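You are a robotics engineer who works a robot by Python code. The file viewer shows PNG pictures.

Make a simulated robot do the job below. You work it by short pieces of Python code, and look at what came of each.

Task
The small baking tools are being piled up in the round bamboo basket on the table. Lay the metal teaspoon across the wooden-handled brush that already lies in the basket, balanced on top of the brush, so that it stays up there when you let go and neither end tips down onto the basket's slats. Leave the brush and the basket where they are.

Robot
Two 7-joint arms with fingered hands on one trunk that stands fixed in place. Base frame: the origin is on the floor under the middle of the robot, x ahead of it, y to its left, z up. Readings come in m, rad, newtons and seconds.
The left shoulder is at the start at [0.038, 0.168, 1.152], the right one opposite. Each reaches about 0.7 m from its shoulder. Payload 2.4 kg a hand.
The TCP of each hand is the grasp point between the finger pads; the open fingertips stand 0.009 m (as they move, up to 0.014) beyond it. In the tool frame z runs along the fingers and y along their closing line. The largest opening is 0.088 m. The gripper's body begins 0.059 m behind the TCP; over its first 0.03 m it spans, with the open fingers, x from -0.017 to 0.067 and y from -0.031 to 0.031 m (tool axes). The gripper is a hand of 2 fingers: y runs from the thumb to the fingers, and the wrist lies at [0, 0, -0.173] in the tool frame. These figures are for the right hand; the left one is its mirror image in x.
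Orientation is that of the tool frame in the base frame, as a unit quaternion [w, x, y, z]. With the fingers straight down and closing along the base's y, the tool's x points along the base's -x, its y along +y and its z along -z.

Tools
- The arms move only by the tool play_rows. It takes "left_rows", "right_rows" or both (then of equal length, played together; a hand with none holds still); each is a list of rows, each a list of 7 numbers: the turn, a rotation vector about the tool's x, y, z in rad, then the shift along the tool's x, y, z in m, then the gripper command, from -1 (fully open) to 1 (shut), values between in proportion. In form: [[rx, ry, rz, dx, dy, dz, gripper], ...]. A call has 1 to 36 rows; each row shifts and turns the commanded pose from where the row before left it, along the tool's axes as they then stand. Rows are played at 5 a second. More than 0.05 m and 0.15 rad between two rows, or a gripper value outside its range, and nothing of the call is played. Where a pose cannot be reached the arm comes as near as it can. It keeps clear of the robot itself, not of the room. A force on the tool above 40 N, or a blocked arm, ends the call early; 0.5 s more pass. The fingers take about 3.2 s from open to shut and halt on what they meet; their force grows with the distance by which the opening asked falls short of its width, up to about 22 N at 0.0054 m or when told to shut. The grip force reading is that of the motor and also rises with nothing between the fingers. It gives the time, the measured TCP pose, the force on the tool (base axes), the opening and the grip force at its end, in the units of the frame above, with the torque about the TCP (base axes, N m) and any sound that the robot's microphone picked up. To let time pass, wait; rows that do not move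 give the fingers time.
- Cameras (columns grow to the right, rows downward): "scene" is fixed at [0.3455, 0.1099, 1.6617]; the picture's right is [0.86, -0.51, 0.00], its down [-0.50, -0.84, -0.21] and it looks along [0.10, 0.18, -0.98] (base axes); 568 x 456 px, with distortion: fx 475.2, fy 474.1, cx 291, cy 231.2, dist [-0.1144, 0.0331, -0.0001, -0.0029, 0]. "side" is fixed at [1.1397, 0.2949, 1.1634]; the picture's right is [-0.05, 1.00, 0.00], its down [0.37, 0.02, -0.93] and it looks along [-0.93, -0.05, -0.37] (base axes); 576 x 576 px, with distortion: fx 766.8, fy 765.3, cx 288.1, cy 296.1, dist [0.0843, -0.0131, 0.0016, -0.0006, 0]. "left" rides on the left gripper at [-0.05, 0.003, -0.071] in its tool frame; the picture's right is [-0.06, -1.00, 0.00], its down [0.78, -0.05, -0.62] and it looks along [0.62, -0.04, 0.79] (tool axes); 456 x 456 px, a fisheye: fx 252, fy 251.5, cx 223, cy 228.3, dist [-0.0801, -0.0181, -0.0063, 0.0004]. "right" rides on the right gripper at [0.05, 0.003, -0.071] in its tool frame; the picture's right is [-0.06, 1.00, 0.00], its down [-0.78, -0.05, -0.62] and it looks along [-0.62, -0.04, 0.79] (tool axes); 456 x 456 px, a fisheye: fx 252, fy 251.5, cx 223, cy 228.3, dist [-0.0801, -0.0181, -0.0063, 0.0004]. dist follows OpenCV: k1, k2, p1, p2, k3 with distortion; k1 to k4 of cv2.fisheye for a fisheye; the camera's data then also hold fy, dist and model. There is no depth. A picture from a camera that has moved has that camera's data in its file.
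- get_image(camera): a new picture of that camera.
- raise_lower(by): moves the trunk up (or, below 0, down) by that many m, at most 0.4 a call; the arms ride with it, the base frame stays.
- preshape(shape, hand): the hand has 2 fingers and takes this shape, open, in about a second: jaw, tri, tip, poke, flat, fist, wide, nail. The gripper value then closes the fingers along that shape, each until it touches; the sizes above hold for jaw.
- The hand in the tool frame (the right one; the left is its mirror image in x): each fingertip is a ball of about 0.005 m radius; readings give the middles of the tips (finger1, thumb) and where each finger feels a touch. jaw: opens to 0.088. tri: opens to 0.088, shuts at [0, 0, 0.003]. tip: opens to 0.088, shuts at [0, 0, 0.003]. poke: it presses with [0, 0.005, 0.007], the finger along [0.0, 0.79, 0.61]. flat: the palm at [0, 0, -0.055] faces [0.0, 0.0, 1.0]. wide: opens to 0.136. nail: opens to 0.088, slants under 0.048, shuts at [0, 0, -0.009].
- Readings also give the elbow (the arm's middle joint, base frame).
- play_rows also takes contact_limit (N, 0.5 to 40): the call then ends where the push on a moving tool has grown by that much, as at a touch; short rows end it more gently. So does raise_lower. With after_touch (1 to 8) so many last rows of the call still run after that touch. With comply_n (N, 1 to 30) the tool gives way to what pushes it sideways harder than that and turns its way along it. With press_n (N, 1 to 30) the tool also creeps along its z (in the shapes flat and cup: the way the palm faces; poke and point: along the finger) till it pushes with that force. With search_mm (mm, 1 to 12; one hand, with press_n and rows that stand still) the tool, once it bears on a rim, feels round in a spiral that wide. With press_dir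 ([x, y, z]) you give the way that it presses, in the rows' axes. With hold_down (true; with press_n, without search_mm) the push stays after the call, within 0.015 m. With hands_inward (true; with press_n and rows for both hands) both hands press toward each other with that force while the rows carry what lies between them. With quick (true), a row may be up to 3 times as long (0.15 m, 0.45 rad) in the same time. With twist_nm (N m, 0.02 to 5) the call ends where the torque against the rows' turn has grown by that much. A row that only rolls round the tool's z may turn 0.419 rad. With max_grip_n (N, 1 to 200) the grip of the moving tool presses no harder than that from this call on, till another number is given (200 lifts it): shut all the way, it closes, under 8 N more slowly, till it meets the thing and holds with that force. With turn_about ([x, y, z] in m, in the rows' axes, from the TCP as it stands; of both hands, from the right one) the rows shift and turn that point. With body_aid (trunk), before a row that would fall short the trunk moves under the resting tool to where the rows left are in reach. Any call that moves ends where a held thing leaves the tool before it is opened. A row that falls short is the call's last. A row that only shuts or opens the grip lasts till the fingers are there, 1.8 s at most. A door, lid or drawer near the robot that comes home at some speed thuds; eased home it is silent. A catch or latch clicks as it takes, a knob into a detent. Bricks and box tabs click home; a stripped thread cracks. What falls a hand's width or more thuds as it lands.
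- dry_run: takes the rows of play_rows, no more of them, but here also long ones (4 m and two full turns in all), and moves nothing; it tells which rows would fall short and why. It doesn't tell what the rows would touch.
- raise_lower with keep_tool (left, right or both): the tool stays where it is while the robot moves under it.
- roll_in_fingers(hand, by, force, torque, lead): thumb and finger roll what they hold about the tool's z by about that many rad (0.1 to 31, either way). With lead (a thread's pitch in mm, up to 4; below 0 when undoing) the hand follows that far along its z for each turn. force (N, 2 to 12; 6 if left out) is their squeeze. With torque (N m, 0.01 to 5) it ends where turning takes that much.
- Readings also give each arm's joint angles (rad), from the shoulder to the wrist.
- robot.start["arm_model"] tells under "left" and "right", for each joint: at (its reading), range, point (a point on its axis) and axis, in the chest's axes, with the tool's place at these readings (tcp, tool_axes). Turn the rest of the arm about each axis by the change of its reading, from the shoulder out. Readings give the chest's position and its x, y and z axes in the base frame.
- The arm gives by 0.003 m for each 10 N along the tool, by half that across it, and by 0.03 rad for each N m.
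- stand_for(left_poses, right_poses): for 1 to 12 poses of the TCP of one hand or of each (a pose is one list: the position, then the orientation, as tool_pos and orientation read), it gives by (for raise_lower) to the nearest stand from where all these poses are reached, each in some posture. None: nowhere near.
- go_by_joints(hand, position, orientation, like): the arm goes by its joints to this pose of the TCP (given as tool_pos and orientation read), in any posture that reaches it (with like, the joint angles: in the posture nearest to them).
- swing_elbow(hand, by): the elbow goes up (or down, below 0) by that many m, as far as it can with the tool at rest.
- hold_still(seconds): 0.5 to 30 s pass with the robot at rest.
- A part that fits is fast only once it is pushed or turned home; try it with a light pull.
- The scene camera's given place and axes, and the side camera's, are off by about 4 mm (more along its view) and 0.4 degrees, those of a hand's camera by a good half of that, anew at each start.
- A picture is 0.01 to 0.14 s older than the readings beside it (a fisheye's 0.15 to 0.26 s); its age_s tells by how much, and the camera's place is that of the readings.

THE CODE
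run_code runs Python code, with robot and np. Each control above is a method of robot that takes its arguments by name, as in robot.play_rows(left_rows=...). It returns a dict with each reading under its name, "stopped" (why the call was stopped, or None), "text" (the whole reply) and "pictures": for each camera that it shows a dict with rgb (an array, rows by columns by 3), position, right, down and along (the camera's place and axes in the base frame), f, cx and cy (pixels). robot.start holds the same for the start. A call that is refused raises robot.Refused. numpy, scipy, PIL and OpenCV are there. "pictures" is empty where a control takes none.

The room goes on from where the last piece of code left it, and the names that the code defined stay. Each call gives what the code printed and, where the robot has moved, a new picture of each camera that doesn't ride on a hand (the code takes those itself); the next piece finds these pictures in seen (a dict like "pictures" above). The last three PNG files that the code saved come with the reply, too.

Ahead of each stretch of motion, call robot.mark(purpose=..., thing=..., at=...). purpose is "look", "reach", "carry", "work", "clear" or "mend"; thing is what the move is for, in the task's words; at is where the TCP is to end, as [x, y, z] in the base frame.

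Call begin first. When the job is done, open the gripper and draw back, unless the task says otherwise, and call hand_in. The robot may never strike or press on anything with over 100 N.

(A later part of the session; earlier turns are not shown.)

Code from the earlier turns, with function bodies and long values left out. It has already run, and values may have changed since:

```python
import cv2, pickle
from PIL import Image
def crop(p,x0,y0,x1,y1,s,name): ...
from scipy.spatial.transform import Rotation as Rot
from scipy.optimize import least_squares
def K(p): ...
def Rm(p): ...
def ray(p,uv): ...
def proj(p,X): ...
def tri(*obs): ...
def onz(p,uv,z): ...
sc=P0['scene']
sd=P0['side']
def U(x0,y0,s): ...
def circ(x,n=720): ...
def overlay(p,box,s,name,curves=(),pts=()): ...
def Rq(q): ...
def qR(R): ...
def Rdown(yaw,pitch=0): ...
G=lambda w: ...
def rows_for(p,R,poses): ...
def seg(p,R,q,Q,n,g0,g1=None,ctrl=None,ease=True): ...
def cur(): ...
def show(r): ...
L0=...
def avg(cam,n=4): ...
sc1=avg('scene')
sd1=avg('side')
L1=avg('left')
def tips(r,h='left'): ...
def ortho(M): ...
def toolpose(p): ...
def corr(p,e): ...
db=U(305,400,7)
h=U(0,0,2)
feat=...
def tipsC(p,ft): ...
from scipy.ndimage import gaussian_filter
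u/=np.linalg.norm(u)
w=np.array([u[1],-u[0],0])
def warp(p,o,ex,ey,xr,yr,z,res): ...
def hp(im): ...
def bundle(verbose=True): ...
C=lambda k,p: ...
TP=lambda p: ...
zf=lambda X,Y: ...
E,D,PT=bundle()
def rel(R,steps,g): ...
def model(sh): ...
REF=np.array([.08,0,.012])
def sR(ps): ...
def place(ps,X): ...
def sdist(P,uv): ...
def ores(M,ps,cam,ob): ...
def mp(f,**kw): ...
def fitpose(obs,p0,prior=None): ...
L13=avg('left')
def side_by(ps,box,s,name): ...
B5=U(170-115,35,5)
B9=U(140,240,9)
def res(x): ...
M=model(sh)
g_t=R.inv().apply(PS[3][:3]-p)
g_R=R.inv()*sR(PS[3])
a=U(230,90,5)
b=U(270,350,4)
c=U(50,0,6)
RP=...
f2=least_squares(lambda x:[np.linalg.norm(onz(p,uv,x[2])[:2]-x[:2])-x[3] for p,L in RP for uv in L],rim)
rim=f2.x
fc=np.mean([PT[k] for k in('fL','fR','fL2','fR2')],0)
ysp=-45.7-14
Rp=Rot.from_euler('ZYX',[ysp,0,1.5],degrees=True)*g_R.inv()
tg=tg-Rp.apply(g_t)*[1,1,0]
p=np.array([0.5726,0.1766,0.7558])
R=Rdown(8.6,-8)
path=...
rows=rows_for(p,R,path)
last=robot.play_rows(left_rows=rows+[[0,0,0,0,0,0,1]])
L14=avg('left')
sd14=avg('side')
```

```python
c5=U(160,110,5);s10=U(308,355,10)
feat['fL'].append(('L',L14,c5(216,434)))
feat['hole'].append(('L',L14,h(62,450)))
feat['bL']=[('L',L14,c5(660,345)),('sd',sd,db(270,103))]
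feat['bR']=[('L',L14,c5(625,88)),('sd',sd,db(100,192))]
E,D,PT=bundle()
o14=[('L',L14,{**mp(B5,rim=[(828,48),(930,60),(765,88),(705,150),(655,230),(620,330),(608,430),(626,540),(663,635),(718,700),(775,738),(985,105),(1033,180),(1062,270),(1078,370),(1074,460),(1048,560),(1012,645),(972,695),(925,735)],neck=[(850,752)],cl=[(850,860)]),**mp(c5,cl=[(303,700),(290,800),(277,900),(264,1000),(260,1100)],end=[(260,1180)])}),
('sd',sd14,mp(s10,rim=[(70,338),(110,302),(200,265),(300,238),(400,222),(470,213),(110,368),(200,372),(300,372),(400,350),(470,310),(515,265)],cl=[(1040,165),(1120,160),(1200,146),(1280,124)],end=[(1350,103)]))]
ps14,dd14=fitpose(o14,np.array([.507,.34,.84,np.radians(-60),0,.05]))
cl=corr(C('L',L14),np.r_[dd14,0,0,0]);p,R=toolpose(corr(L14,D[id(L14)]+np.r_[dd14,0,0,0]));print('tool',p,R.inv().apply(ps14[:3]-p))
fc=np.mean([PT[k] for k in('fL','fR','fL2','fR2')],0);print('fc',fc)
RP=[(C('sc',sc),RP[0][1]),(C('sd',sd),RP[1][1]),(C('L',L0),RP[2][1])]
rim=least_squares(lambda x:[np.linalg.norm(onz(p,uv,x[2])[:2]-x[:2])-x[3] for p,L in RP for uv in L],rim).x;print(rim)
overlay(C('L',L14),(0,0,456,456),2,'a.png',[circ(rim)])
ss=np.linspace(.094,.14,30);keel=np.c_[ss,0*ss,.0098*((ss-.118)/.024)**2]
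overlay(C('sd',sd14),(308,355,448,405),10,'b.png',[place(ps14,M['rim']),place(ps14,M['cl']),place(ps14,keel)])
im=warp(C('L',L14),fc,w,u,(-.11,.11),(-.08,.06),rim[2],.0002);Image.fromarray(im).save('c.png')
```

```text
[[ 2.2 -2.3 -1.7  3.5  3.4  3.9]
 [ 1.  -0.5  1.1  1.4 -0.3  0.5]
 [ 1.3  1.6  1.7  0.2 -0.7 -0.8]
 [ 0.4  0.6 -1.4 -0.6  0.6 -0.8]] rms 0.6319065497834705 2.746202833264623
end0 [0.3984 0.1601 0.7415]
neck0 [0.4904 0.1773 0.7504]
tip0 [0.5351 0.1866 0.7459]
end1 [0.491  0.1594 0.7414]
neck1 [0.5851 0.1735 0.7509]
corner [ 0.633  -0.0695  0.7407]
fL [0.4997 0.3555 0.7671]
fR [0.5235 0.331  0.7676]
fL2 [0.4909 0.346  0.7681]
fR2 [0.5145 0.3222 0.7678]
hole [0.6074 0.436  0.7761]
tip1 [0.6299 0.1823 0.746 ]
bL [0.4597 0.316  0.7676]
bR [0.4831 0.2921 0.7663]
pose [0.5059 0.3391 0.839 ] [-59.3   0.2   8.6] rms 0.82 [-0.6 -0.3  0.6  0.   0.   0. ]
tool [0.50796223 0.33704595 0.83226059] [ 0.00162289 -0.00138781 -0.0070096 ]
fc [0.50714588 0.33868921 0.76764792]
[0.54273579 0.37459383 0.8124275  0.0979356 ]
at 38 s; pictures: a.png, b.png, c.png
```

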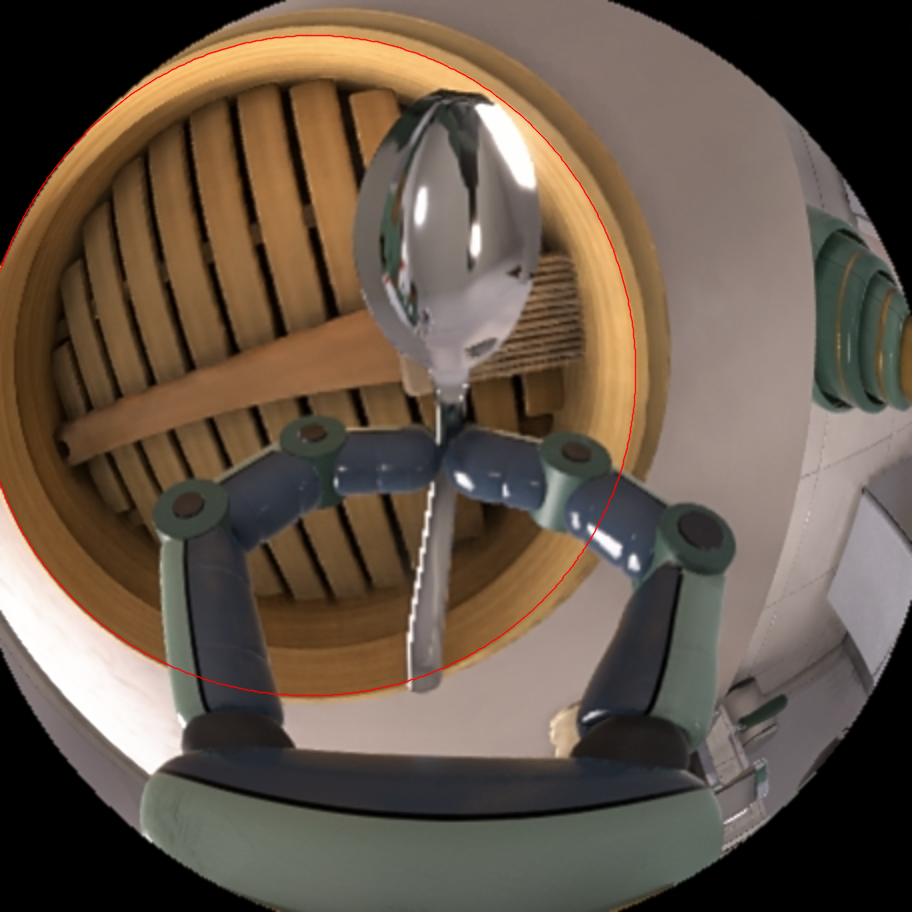

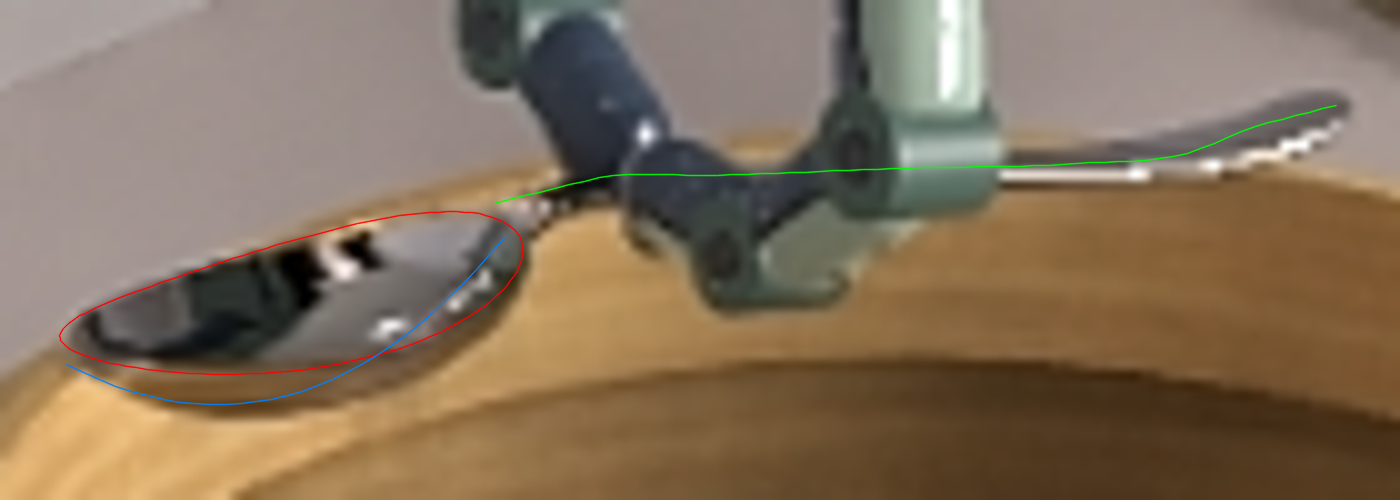

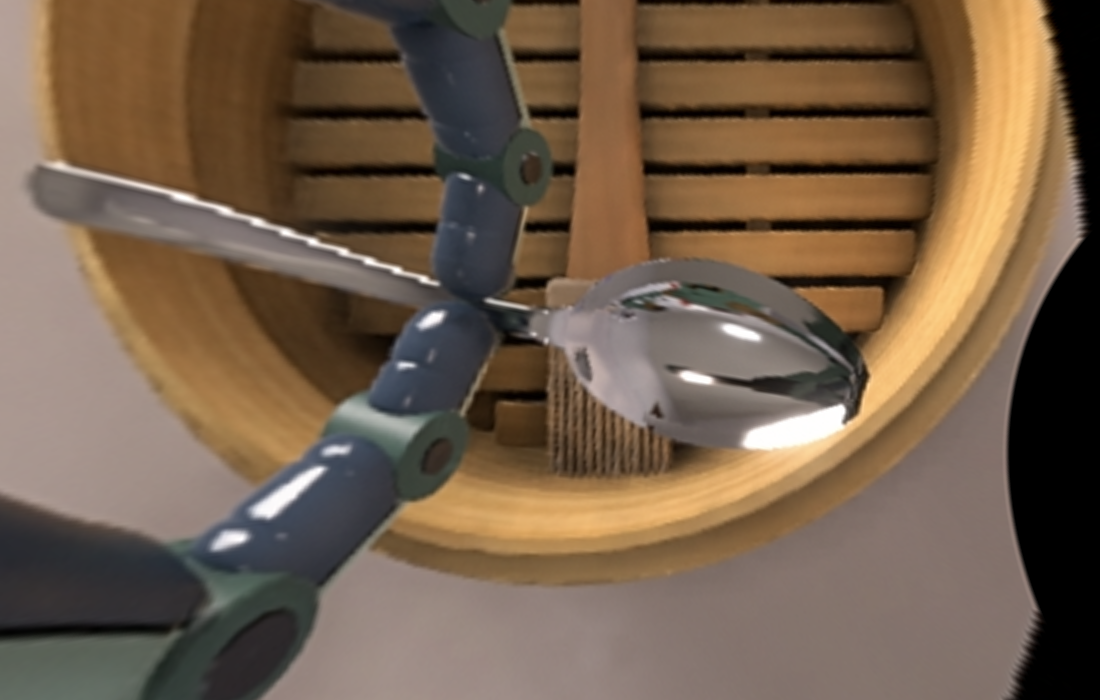

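```python
g_t=R.inv().apply(ps14[:3]-p);g_R=R.inv()*sR(ps14)
Rp=Rot.from_euler('ZYX',[-45.7-8,0,5.6],degrees=True)*g_R.inv()
ref=fc+w*0.001+u*0.001;ref[2]=0.7772
tg=ref-Rp.apply(g_t);print(tg,(tg-fc)@u)
path=seg(p,R,tg,Rp,7,1,ctrl=[[tg[0],tg[1],0.81]])
robot.mark(purpose='carry',thing='metal teaspoon',at=[float(tg[0]),float(tg[1]),0.765])
last=robot.play_rows(left_rows=rows_for(p,R,path)+[[0,0,0,0,0,0,1]]);show(last);last15=last
L15=avg('left');sd15=avg('side');sc15=avg('scene');crop(L15,0,0,456,456,2,'a.png');print(toolpose(L15)[0],np.degrees((Rp.inv()*toolpose(L15)[1]).as_rotvec()))
crop(sd15,305,395,445,475,9,'b.png');crop(L15,160,110,310,355,5,'c.png')
```

```text
[0.51055331 0.33664855 0.77044541] 0.0010117862444336205
stopped None
time_s 40.1
left_tool_pos [0.5113, 0.3358, 0.7715]
left_orientation [0.048, 0.452, 0.885, -0.101]
left_contact_force [0.6, 0.0, -0.5]
left_torque [-0.02, -0.02, -0.01]
left_gripper_width 0.001
left_grip_force 4.8
left_shape nail
left_fingertips [[-0.0003, 0.0053, -0.0088], [0.0006, -0.0058, -0.0095]]
left_touch [[-0.0005, 0.0006, -0.0063], [0.0004, -0.003, -0.0061]]
left_joint angles [1.344, 0.784, -0.785, 0.932, 1.269, -1.768, 0.653]
left_elbow [0.263, 0.3461, 0.9087]
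left joints allow a turn about the tool's z of [3.665, -2.443]
chest position [0.0503, 0.0017, 0.9752]
[0.51216887 0.3355905  0.77069278] [-0.15715422 -0.1826765   0.48095546]
at 40 s; pictures: scene, side, a.png, b.png, c.png
```

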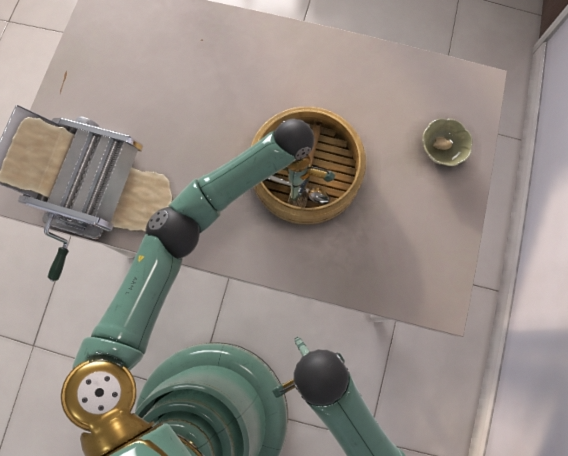

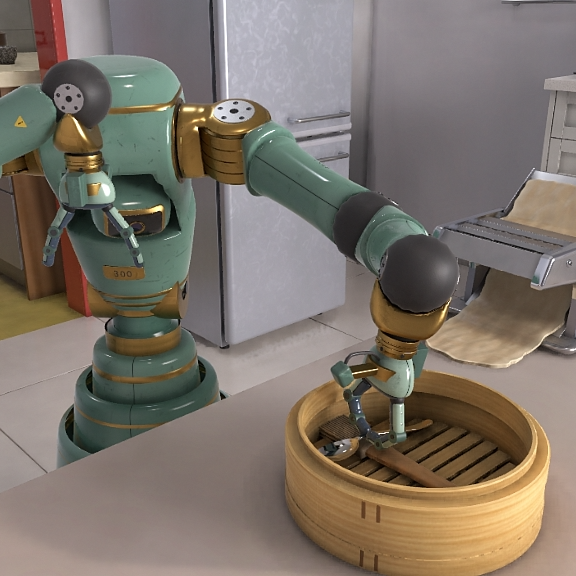

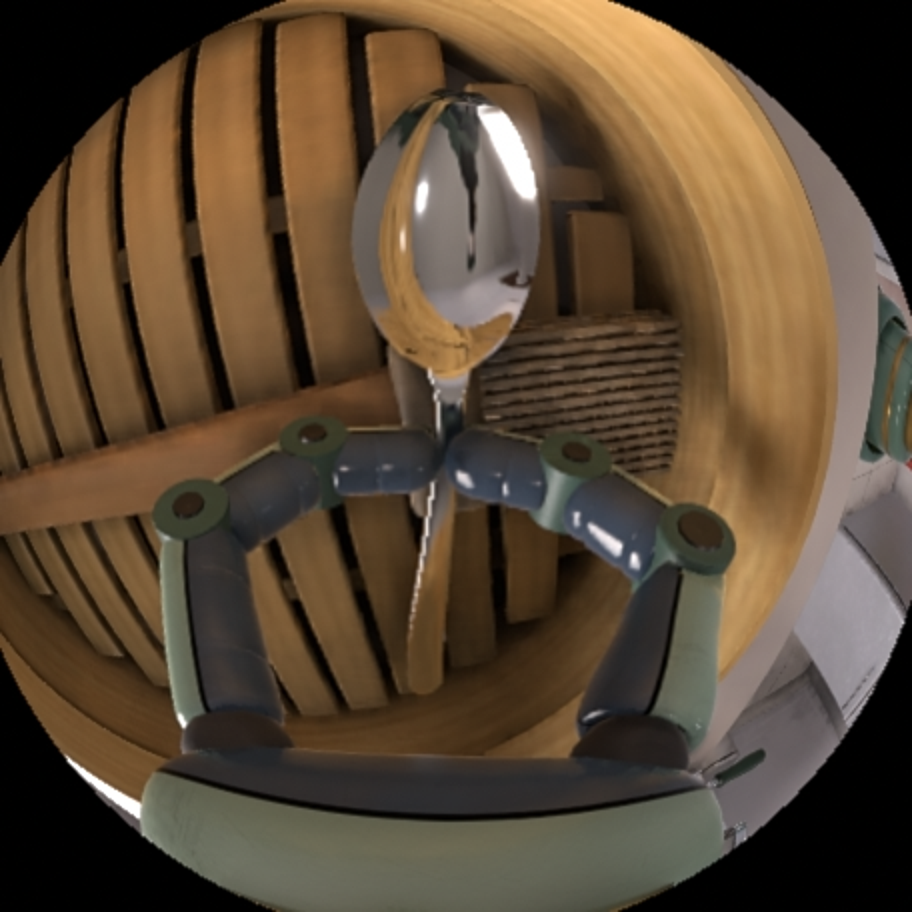

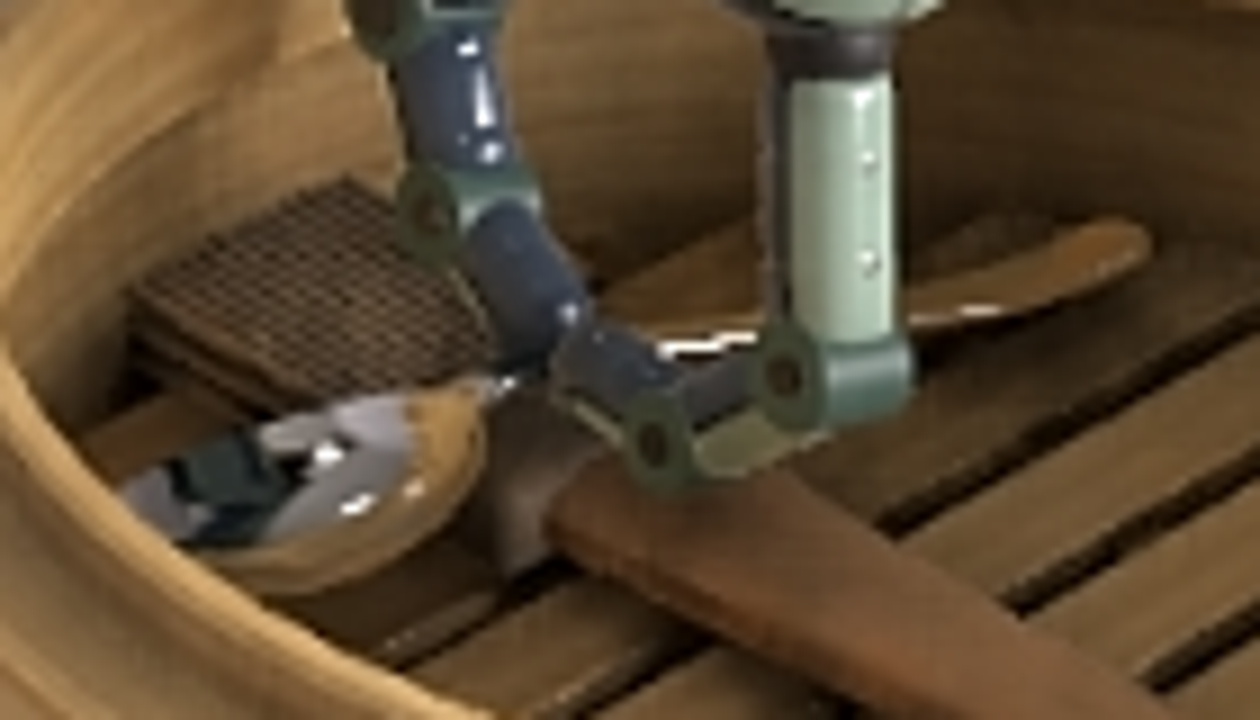

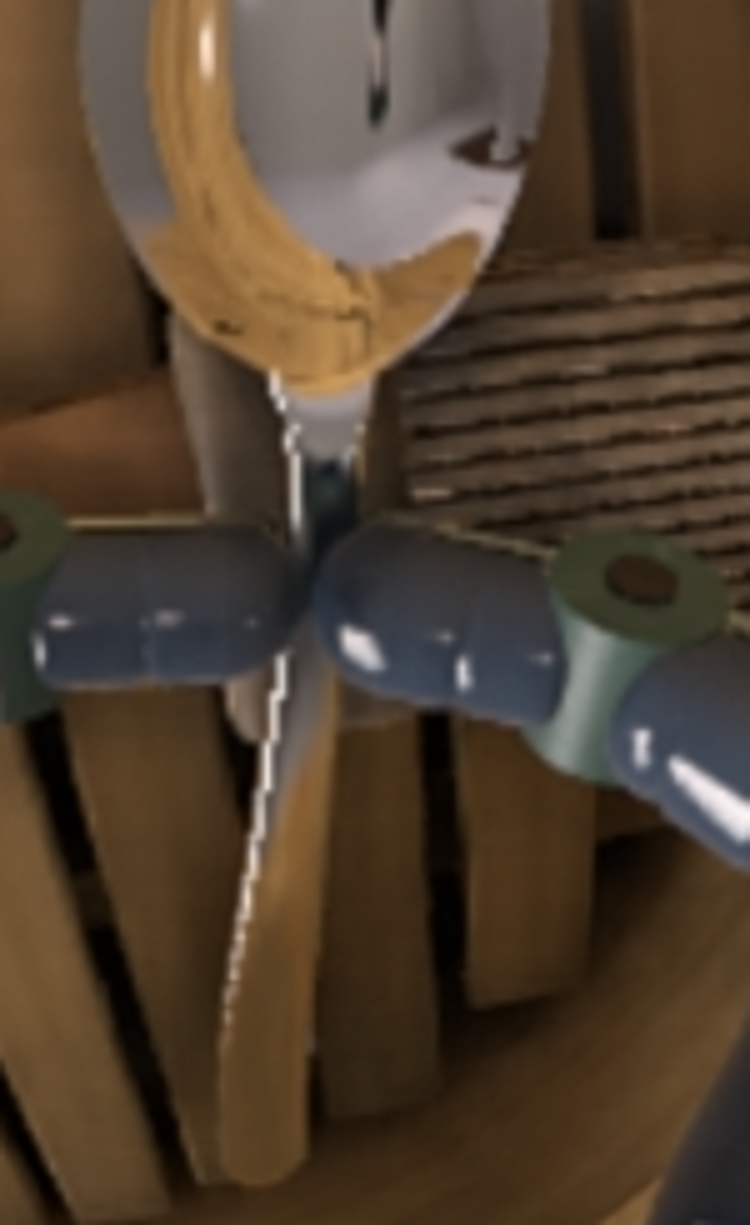

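```python
def gam(p,g=0.6): q=dict(p);q['rgb']=(255*(p['rgb']/255.)**g).astype(np.uint8);return q
side_by([gam(L14,.7),gam(L15,.7)],(170,35,285,215),5,'a.png')
side_by([gam(L14,.7),gam(L15,.7)],(190,240,240,350),9,'b.png')
feat['fL'].append(('L',L15,c5(236,735)));feat['fR'].append(('L',L15,c5(170,322)));feat['bR'].append(('L',L15,h(682,322)))
feat['s1']=[('L',L14,h(350,95)),('L',L15,h(367,35))]
feat['s2']=[('L',L14,h(291,85)),('L',L15,h(278,20))]
E,D,PT=bundle()
fc=np.mean([PT[k] for k in('fL','fR','fL2','fR2')],0);print('fc',fc)
im=np.vstack([warp(gam(C('L',q),.7),fc,w,u,(-.03,.03),(-.018,.012),fc[2],.00008) for q in(L15,L14,L1)])
for s in range(-25,26,5): cv2.line(im,(375+int(s*12.5),365),(375+int(s*12.5),385),(255,255,0),1);cv2.putText(im,str(s),(365+int(s*12.5),400),0,.4,(255,255,0))
Image.fromarray(im).save('c.png')
```

```text
[[ 1.6 -1.3 -3.5  6.1  4.8  8.1]
 [ 1.4 -0.2  2.   2.1 -0.4  2.7]
 [ 1.5  1.6  1.4  1.7 -1.8  0.3]
 [ 0.6  0.9 -1.4 -1.   0.4 -0.8]] rms 0.5444781054542203 2.0630510540185503
end0 [0.399  0.1604 0.7427]
neck0 [0.4914 0.1776 0.7518]
tip0 [0.5362 0.1869 0.7475]
end1 [0.4921 0.1597 0.7429]
neck1 [0.5857 0.1736 0.7524]
corner [ 0.6341 -0.0701  0.7403]
fL [0.5012 0.3553 0.768 ]
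fR [0.525  0.3312 0.7688]
fL2 [0.4922 0.3458 0.7693]
fR2 [0.5159 0.3221 0.7691]
hole [0.6119 0.4407 0.7707]
tip1 [0.6305 0.1823 0.7474]
bL [0.4611 0.3158 0.7688]
bR [0.4843 0.292  0.7679]
s1 [0.5703 0.2811 0.7502]
s2 [0.5908 0.2863 0.7533]
fc [0.50857439 0.33859107 0.76879189]
at 40 s; pictures: a.png, b.png, c.png
```

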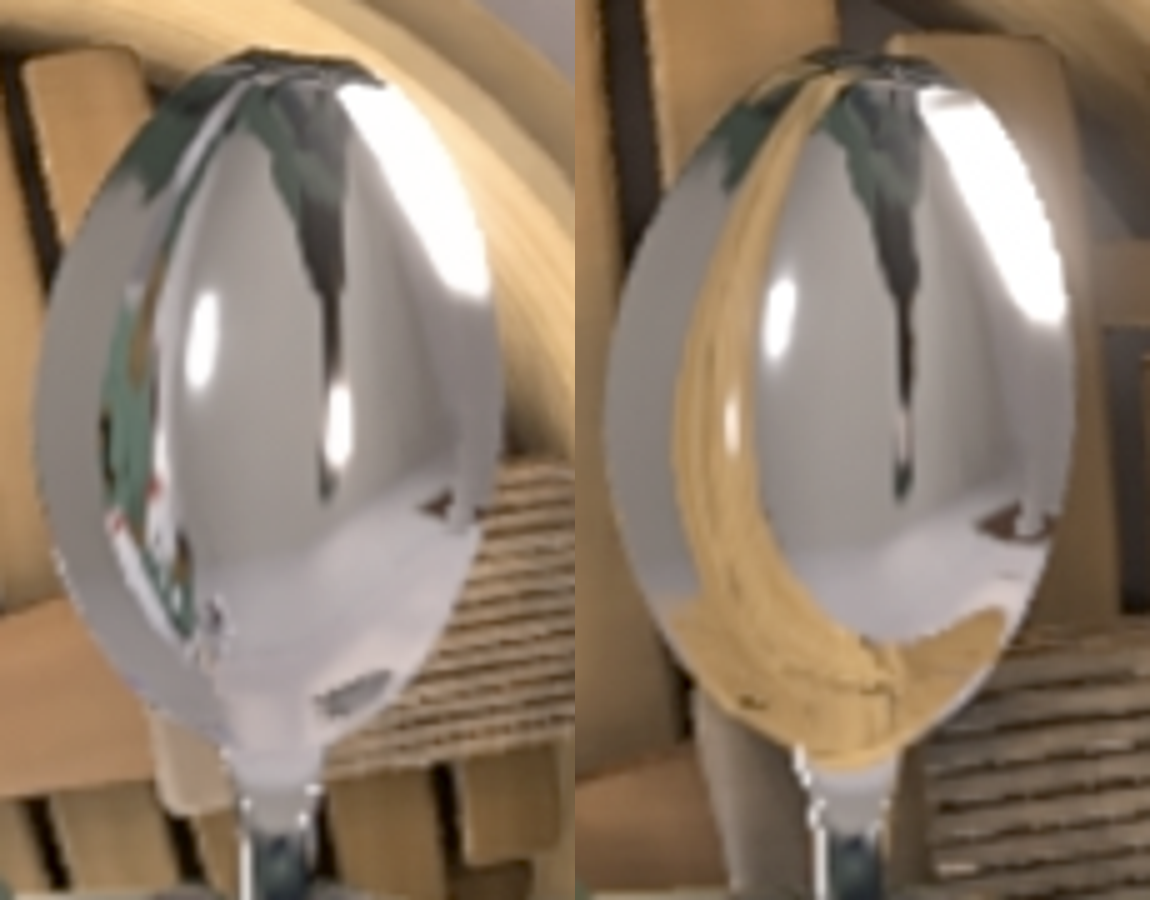

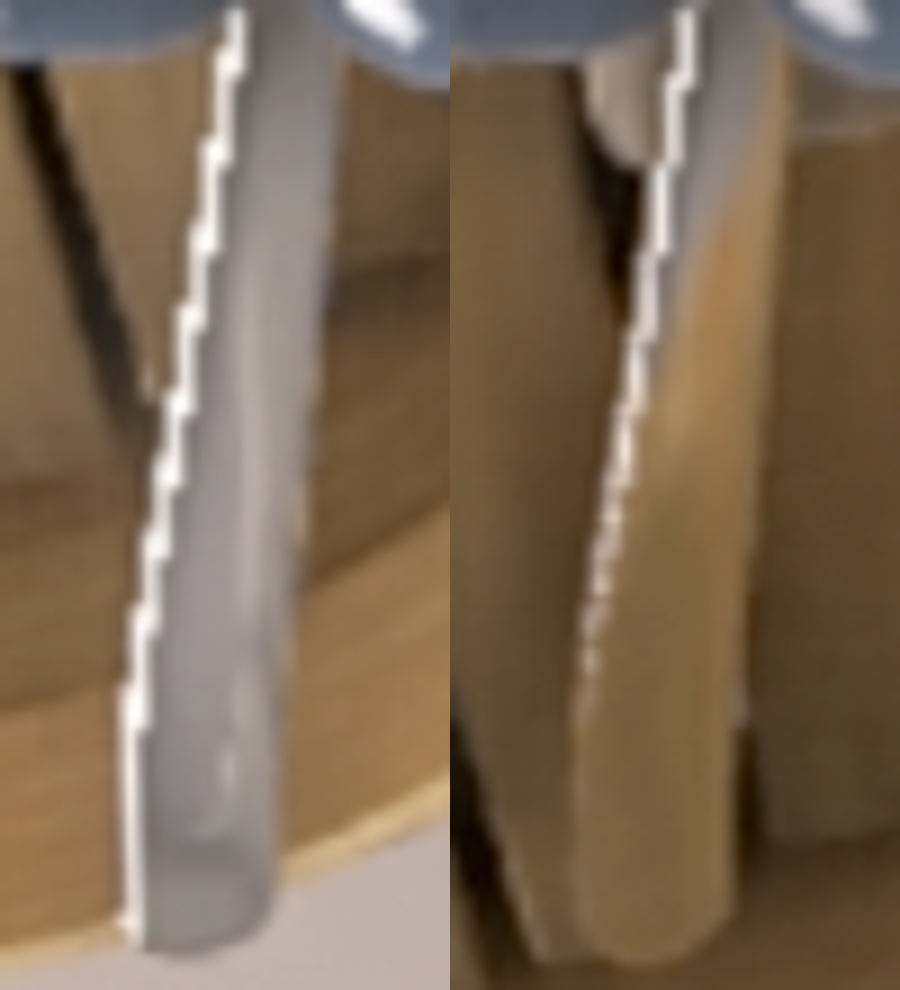

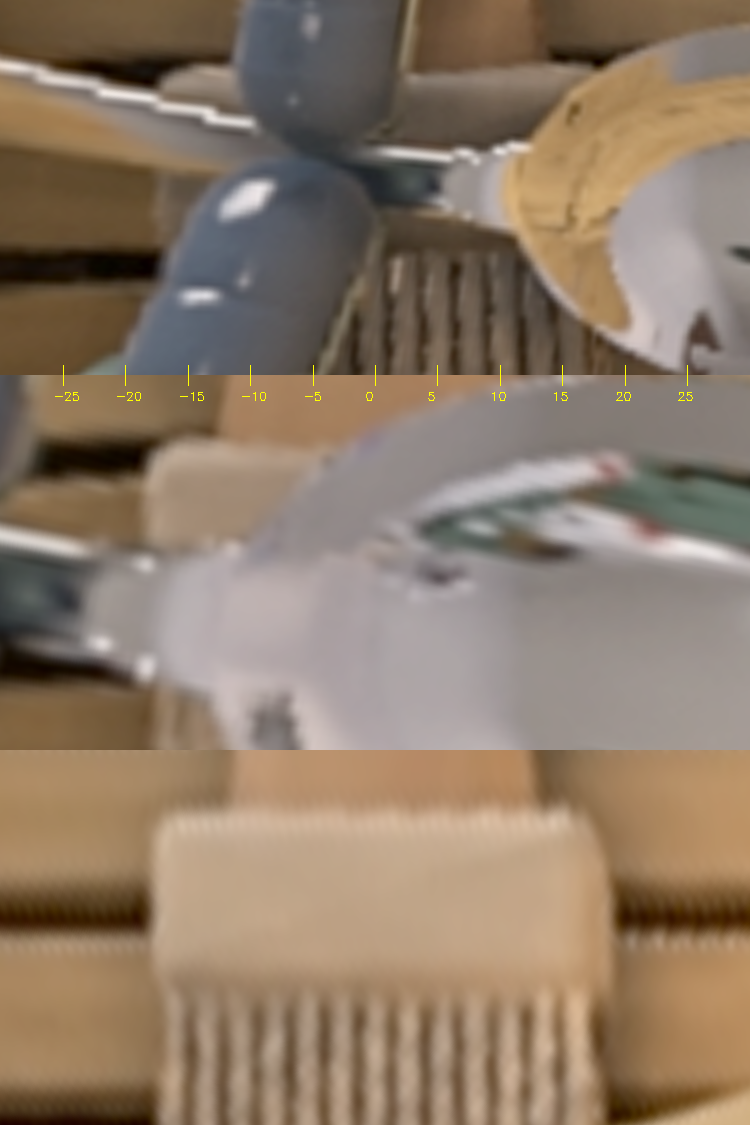

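```python
s9=U(305,395,9)
o15=[('L',L15,{**mp(B5,rim=[(826,48),(930,60),(762,88),(702,150),(651,230),(616,330),(604,430),(622,540),(660,635),(714,700),(772,738),(984,105),(1031,180),(1060,270),(1075,370),(1072,460),(1047,560),(1012,645),(972,695),(925,736)],neck=[(850,753)],cl=[(850,860)]),**mp(B9,cl=[(727,100),(708,260),(688,420),(670,580),(657,740),(656,870)],end=[(655,964)])}),
('sd',sd15,mp(s9,rim=[(130,480),(200,445),(280,418),(370,395),(220,555),(300,552),(380,522),(445,480),(480,435)],cl=[(700,338),(940,305),(1020,288),(1090,256)],end=[(1150,238)]))]
def inbrush(ps):
    for nme,X in dict(ref=REF,neck=M['neck'][0],h61=[.061,0,.0077],low=[.017,0,0],bowl=[.118,0,0]).items():
        q=place(ps,np.array(X))-fc;print(nme,(1000*np.array([q@w,q@u,q[2]])).round(1))
ps15,dd15=fitpose(o15,np.array([.507,.34,.78,np.radians(-54),0,.1]));inbrush(ps15)
ps15b,_=fitpose(o15[:1],ps15.copy());inbrush(ps15b)
overlay(C('sd',sd15),(305,395,445,475),9,'b.png',[place(ps15,M['rim']),place(ps15,M['cl']),place(ps15,keel),[PT[k] for k in('fL','fR','fR2','bR','bL','fL2','fL')]])
cams=dict(sc=C('sc',sc1),sd=C('sd',sd1),L0=C('L',L0),L1=C('L',L1),L14=C('L',L14),L15=C('L',L15))
for z in np.arange(.752,.763,.001):
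    W={k:hp(warp(p,fc,w,u,(-.07,-.032),(0.0,.03),z,.0005)) for k,p in cams.items()}
    V={k:hp(warp(p,fc,w,u,(.025,.07),(0.02,.09),z,.0005)) for k,p in cams.items()}
    print(round(z,3),[round(float((W[a]*W[b]).sum()),2) for a,b in(('sc','sd'),('L1','sd'),('L0','L1'))],[round(float((V[a]*V[b]).sum()),2) for a,b in(('L14','L15'),('L0','L15'),('sc','L15'))])
```

```text
pose [0.5093 0.3377 0.7767] [-53.6   1.4   8.5] rms 1.13 [-0.5 -1.3  0.7  0.   0.   0. ]
ref [ 1.2 -0.1  8. ]
neck [15.3 -2.   7.6]
h61 [-17.5   3.1   3.2]
low [-60.7  10.3  -5.5]
bowl [39.3 -3.7 -3. ]
pose [0.5089 0.3381 0.7786] [-53.9   0.    5.6] rms 0.93 [ 0. -0. -0.]
ref [ 0.5 -0.1  9.8]
neck [14.6 -2.   9.1]
h61 [-18.2   3.    5.5]
low [-61.6  10.   -2.2]
bowl [38.3 -4.3 -2.1]
0.752 [-0.41, 0.08, -0.13] [0.98, 0.55, 0.9]
0.753 [-0.56, -0.03, 0.12] [0.97, 0.55, 0.92]
0.754 [-0.26, -0.41, 0.39] [0.95, 0.55, 0.92]
0.755 [0.39, -0.51, 0.62] [0.92, 0.54, 0.91]
0.756 [0.88, 0.17, 0.79] [0.88, 0.53, 0.88]
0.757 [0.86, 0.88, 0.91] [0.83, 0.51, 0.84]
0.758 [0.38, 0.75, 0.97] [0.78, 0.49, 0.79]
0.759 [-0.16, 0.0, 0.97] [0.72, 0.47, 0.72]
0.76 [-0.47, -0.44, 0.9] [0.65, 0.43, 0.64]
0.761 [-0.45, -0.35, 0.77] [0.59, 0.4, 0.57]
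0.762 [-0.21, -0.07, 0.58] [0.53, 0.37, 0.51]
0.763 [-0.02, 0.03, 0.32] [0.44, 0.33, 0.45]
at 40 s; pictures: b.png
```

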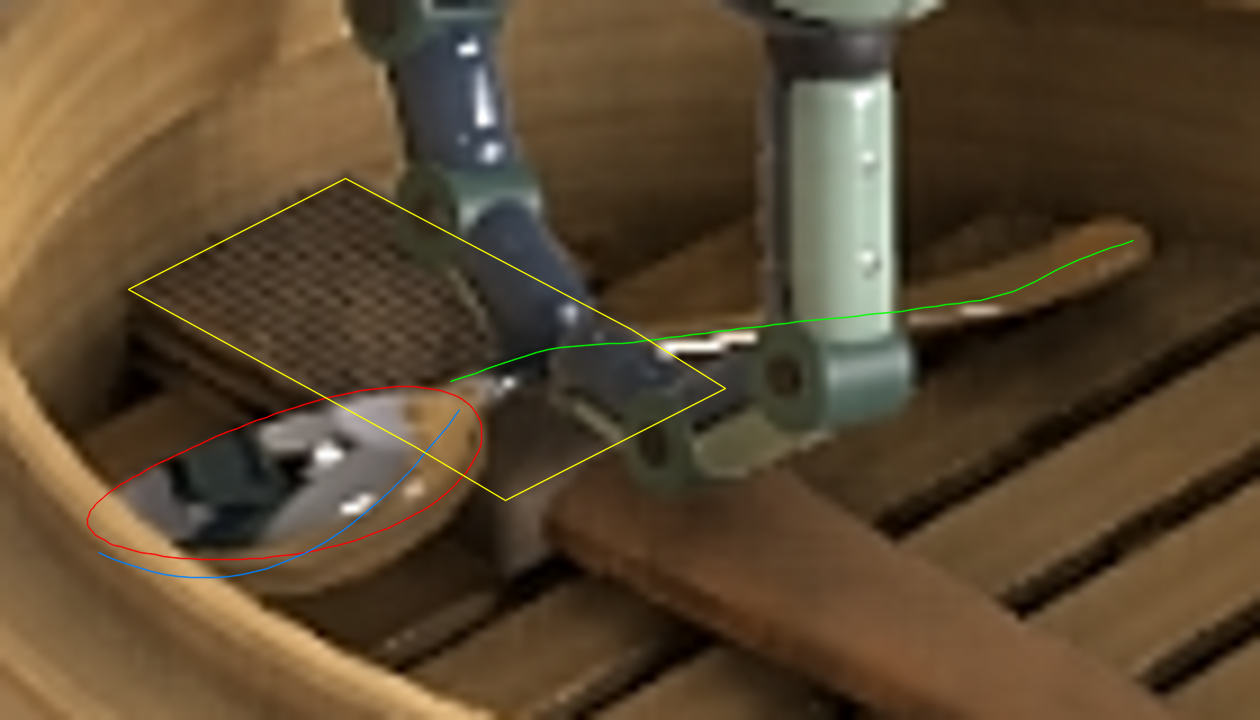

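```python
p,R=TP(L15)
robot.mark(purpose='carry',thing='metal teaspoon',at=[0.5113,0.336,0.766])
last=robot.play_rows(left_rows=rel(R,[[0,0,-.0012]]+[[0,0,-.0006]]*11,1),contact_limit=0.8);show(last);last16=last
L16=avg('left');sd16=avg('side');sc16=avg('scene');print(toolpose(L16)[0])
side_by([gam(L15,.7),gam(L16,.7)],(160,35,310,355),3,'a.png')
def stack(ps,box,s,name):
    x0,y0,x1,y1=box
    Image.fromarray(np.vstack([np.array(Image.fromarray(q['rgb']).crop(box).resize(((x1-x0)*s,(y1-y0)*s),Image.BICUBIC)) for q in ps])).save(name)
stack([gam(sd15,.7),gam(sd16,.7)],(305,405,445,470),8,'b.png')
```

```text
stopped stopped in row 3 (left hand): the force on the tool changed by as much as was asked; the commanded pose now lies on the row's line, as far along as the tool got
time_s 41.3
left_tool_pos [0.5107, 0.3362, 0.7695]
left_orientation [0.048, 0.452, 0.885, -0.101]
left_contact_force [1.8, -0.2, 1.0]
left_torque [-0.01, -0.01, -0.01]
left_gripper_width 0.0015
left_grip_force 5.3
left_shape nail
left_fingertips [[-0.0003, 0.0053, -0.0088], [0.0006, -0.0058, -0.0095]]
left_touch [[-0.0003, 0.0004, -0.0058], [0.0002, -0.0034, -0.0065]]
left_joint angles [1.342, 0.784, -0.785, 0.93, 1.269, -1.765, 0.649]
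left_elbow [0.2611, 0.3451, 0.908]
left joints allow a turn about the tool's z of [3.665, -2.443]
chest position [0.0502, 0.0016, 0.9752]
[0.51242942 0.33631951 0.77037682]
at 41 s; pictures: scene, side, a.png, b.png
```

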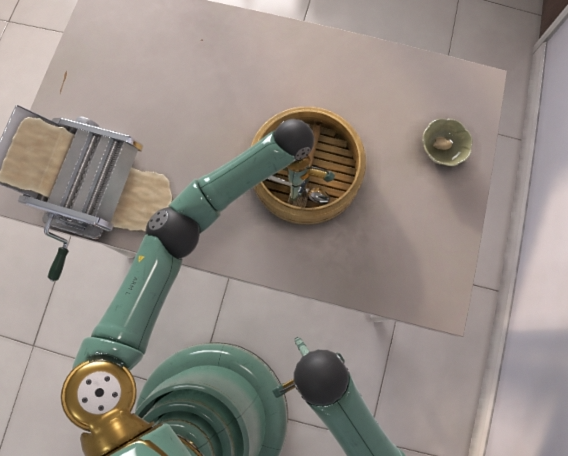

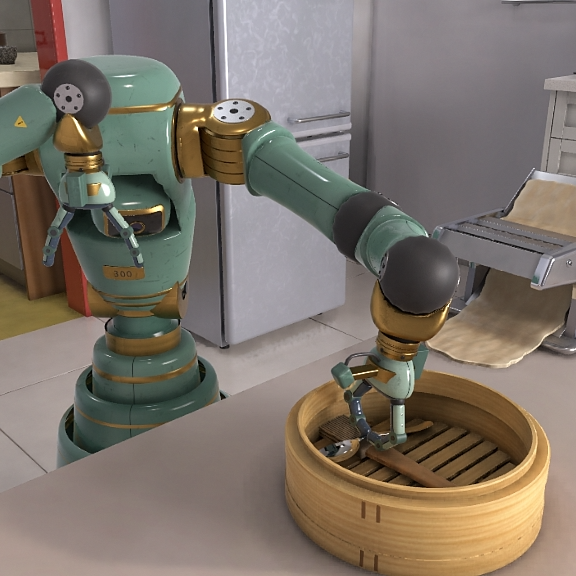

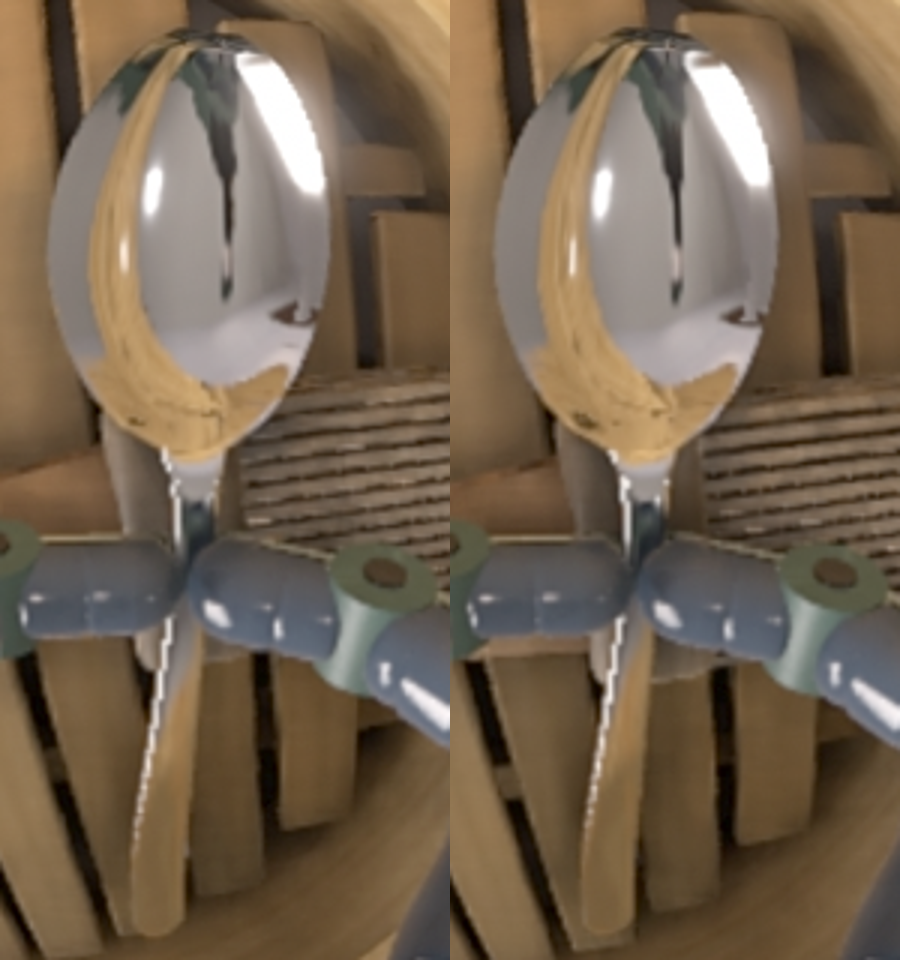

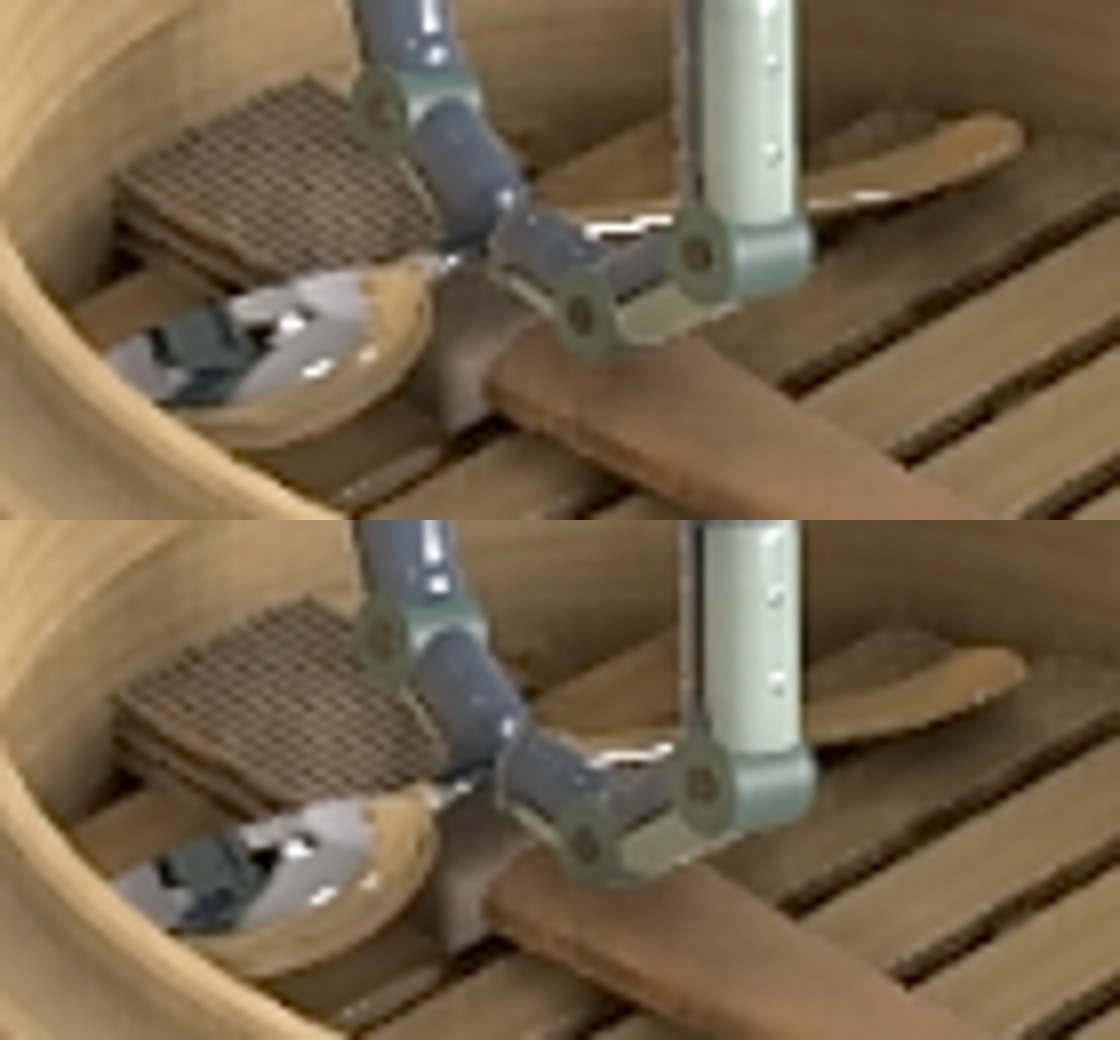

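```python
last=robot.hold_still(seconds=0.6);show(last)
```

```text
stopped None
time_s 41.9
left_tool_pos [0.5107, 0.3362, 0.7694]
left_orientation [0.048, 0.452, 0.885, -0.101]
left_contact_force [1.4, 0.5, 1.3]
left_mean force [0.48, -0.22, 1.05]
left_torque [0.0, 0.0, -0.02]
left_gripper_width 0.0015
left_grip_force 4.8
left_shape nail
left_fingertips [[-0.0003, 0.0053, -0.0088], [0.0006, -0.0058, -0.0095]]
left_touch [[0.001, 0.0011, -0.0061], [0.0005, -0.0034, -0.006]]
left_joint angles [1.342, 0.784, -0.785, 0.93, 1.269, -1.765, 0.649]
left_elbow [0.2611, 0.3451, 0.908]
chest position [0.0502, 0.0015, 0.9752]
at 42 s; pictures: scene, side
```

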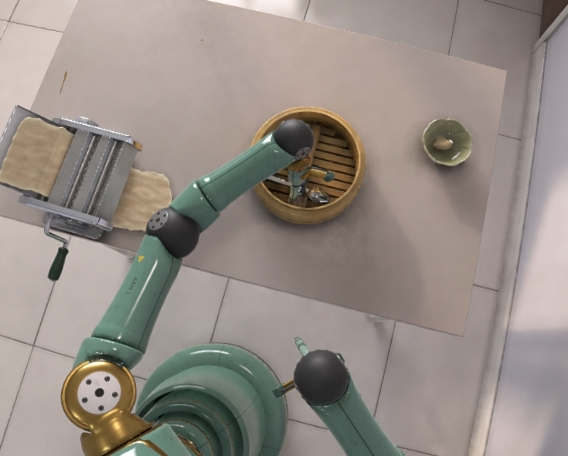

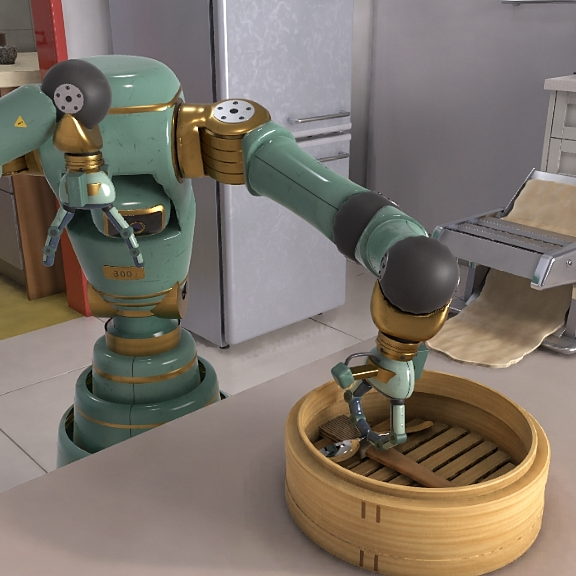

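```python
L16=avg('left',6);sd16=avg('side',6)
from scipy.ndimage import map_coordinates
def shift(a,b,box,init=(0,0)):
    x0,y0,x1,y1=box;A=gaussian_filter(np.sqrt(a['rgb'].astype(float)),(.7,.7,0));B=gaussian_filter(np.sqrt(b['rgb'].astype(float)),(.7,.7,0))
    Y,X=np.mgrid[y0:y1,x0:x1]
    f=least_squares(lambda t:np.concatenate([(map_coordinates(B[...,c],[Y+t[1],X+t[0]],order=1)*(1+t[2])-A[y0:y1,x0:x1,c]).ravel() for c in range(3)]),[init[0]+.01,init[1]+.01,0],diff_step=None,loss='soft_l1',f_scale=.3)
    return f.x[:2].round(2)
for nme,bx in dict(fjoint=(146,210,166,224),fknuckle=(82,244,106,264),tjoint=(278,220,298,234),tknuckle=(338,254,364,276),ftip=(196,222,220,240),ttip=(224,222,250,242),bowl=(205,60,250,170),neck=(218,185,234,212),end=(207,335,219,345)).items(): print(nme,shift(L15,L16,bx))
print('side')
for nme,bx in dict(body=(375,355,412,392),fknuckle=(388,433,405,442),fjoint=(374,441,382,448),tjoint=(350,415,364,423),hend=(420,417,435,428),bowl=(325,441,352,455),bristles=(318,416,345,432),bhandle=(385,452,425,475),basket=(355,495,390,525)).items(): print(nme,shift(sd15,sd16,bx),shift(sd14,sd16,bx) if nme[:2] in('br','bh','ba') else '')
df=np.clip(128+3*(L16['rgb'].astype(float)-L15['rgb']),0,255).astype(np.uint8);crop(df,60,30,400,360,3,'a.png')
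crop(gam(sd16,.6),335,415,410,465,15,'b.png');crop(gam(L16,.7),0,0,456,456,2,'c.png')
```

```text
fjoint [-0.04  0.04]
fknuckle [-0.06 -0.02]
tjoint [0.06 0.09]
tknuckle [ 0.09 -0.02]
ftip [0.1  0.31]
ttip [0.   0.27]
bowl [-0.28  0.39]
neck [-0.14  0.22]
end [-0.79  0.33]
side
body [0.21 1.26] 
fknuckle [0.47 1.18] 
fjoint [0.54 1.47] 
tjoint [0.36 1.15] 
hend [0.26 1.26] 
bowl [0.78 0.73] 
bristles [ 0.05 -0.  ] [-0.45 -0.02]
bhandle [0.04 0.02] [-0.07  0.11]
basket [-0.  0.] [-0.   -0.02]
at 42 s; pictures: a.png, b.png, c.png
```

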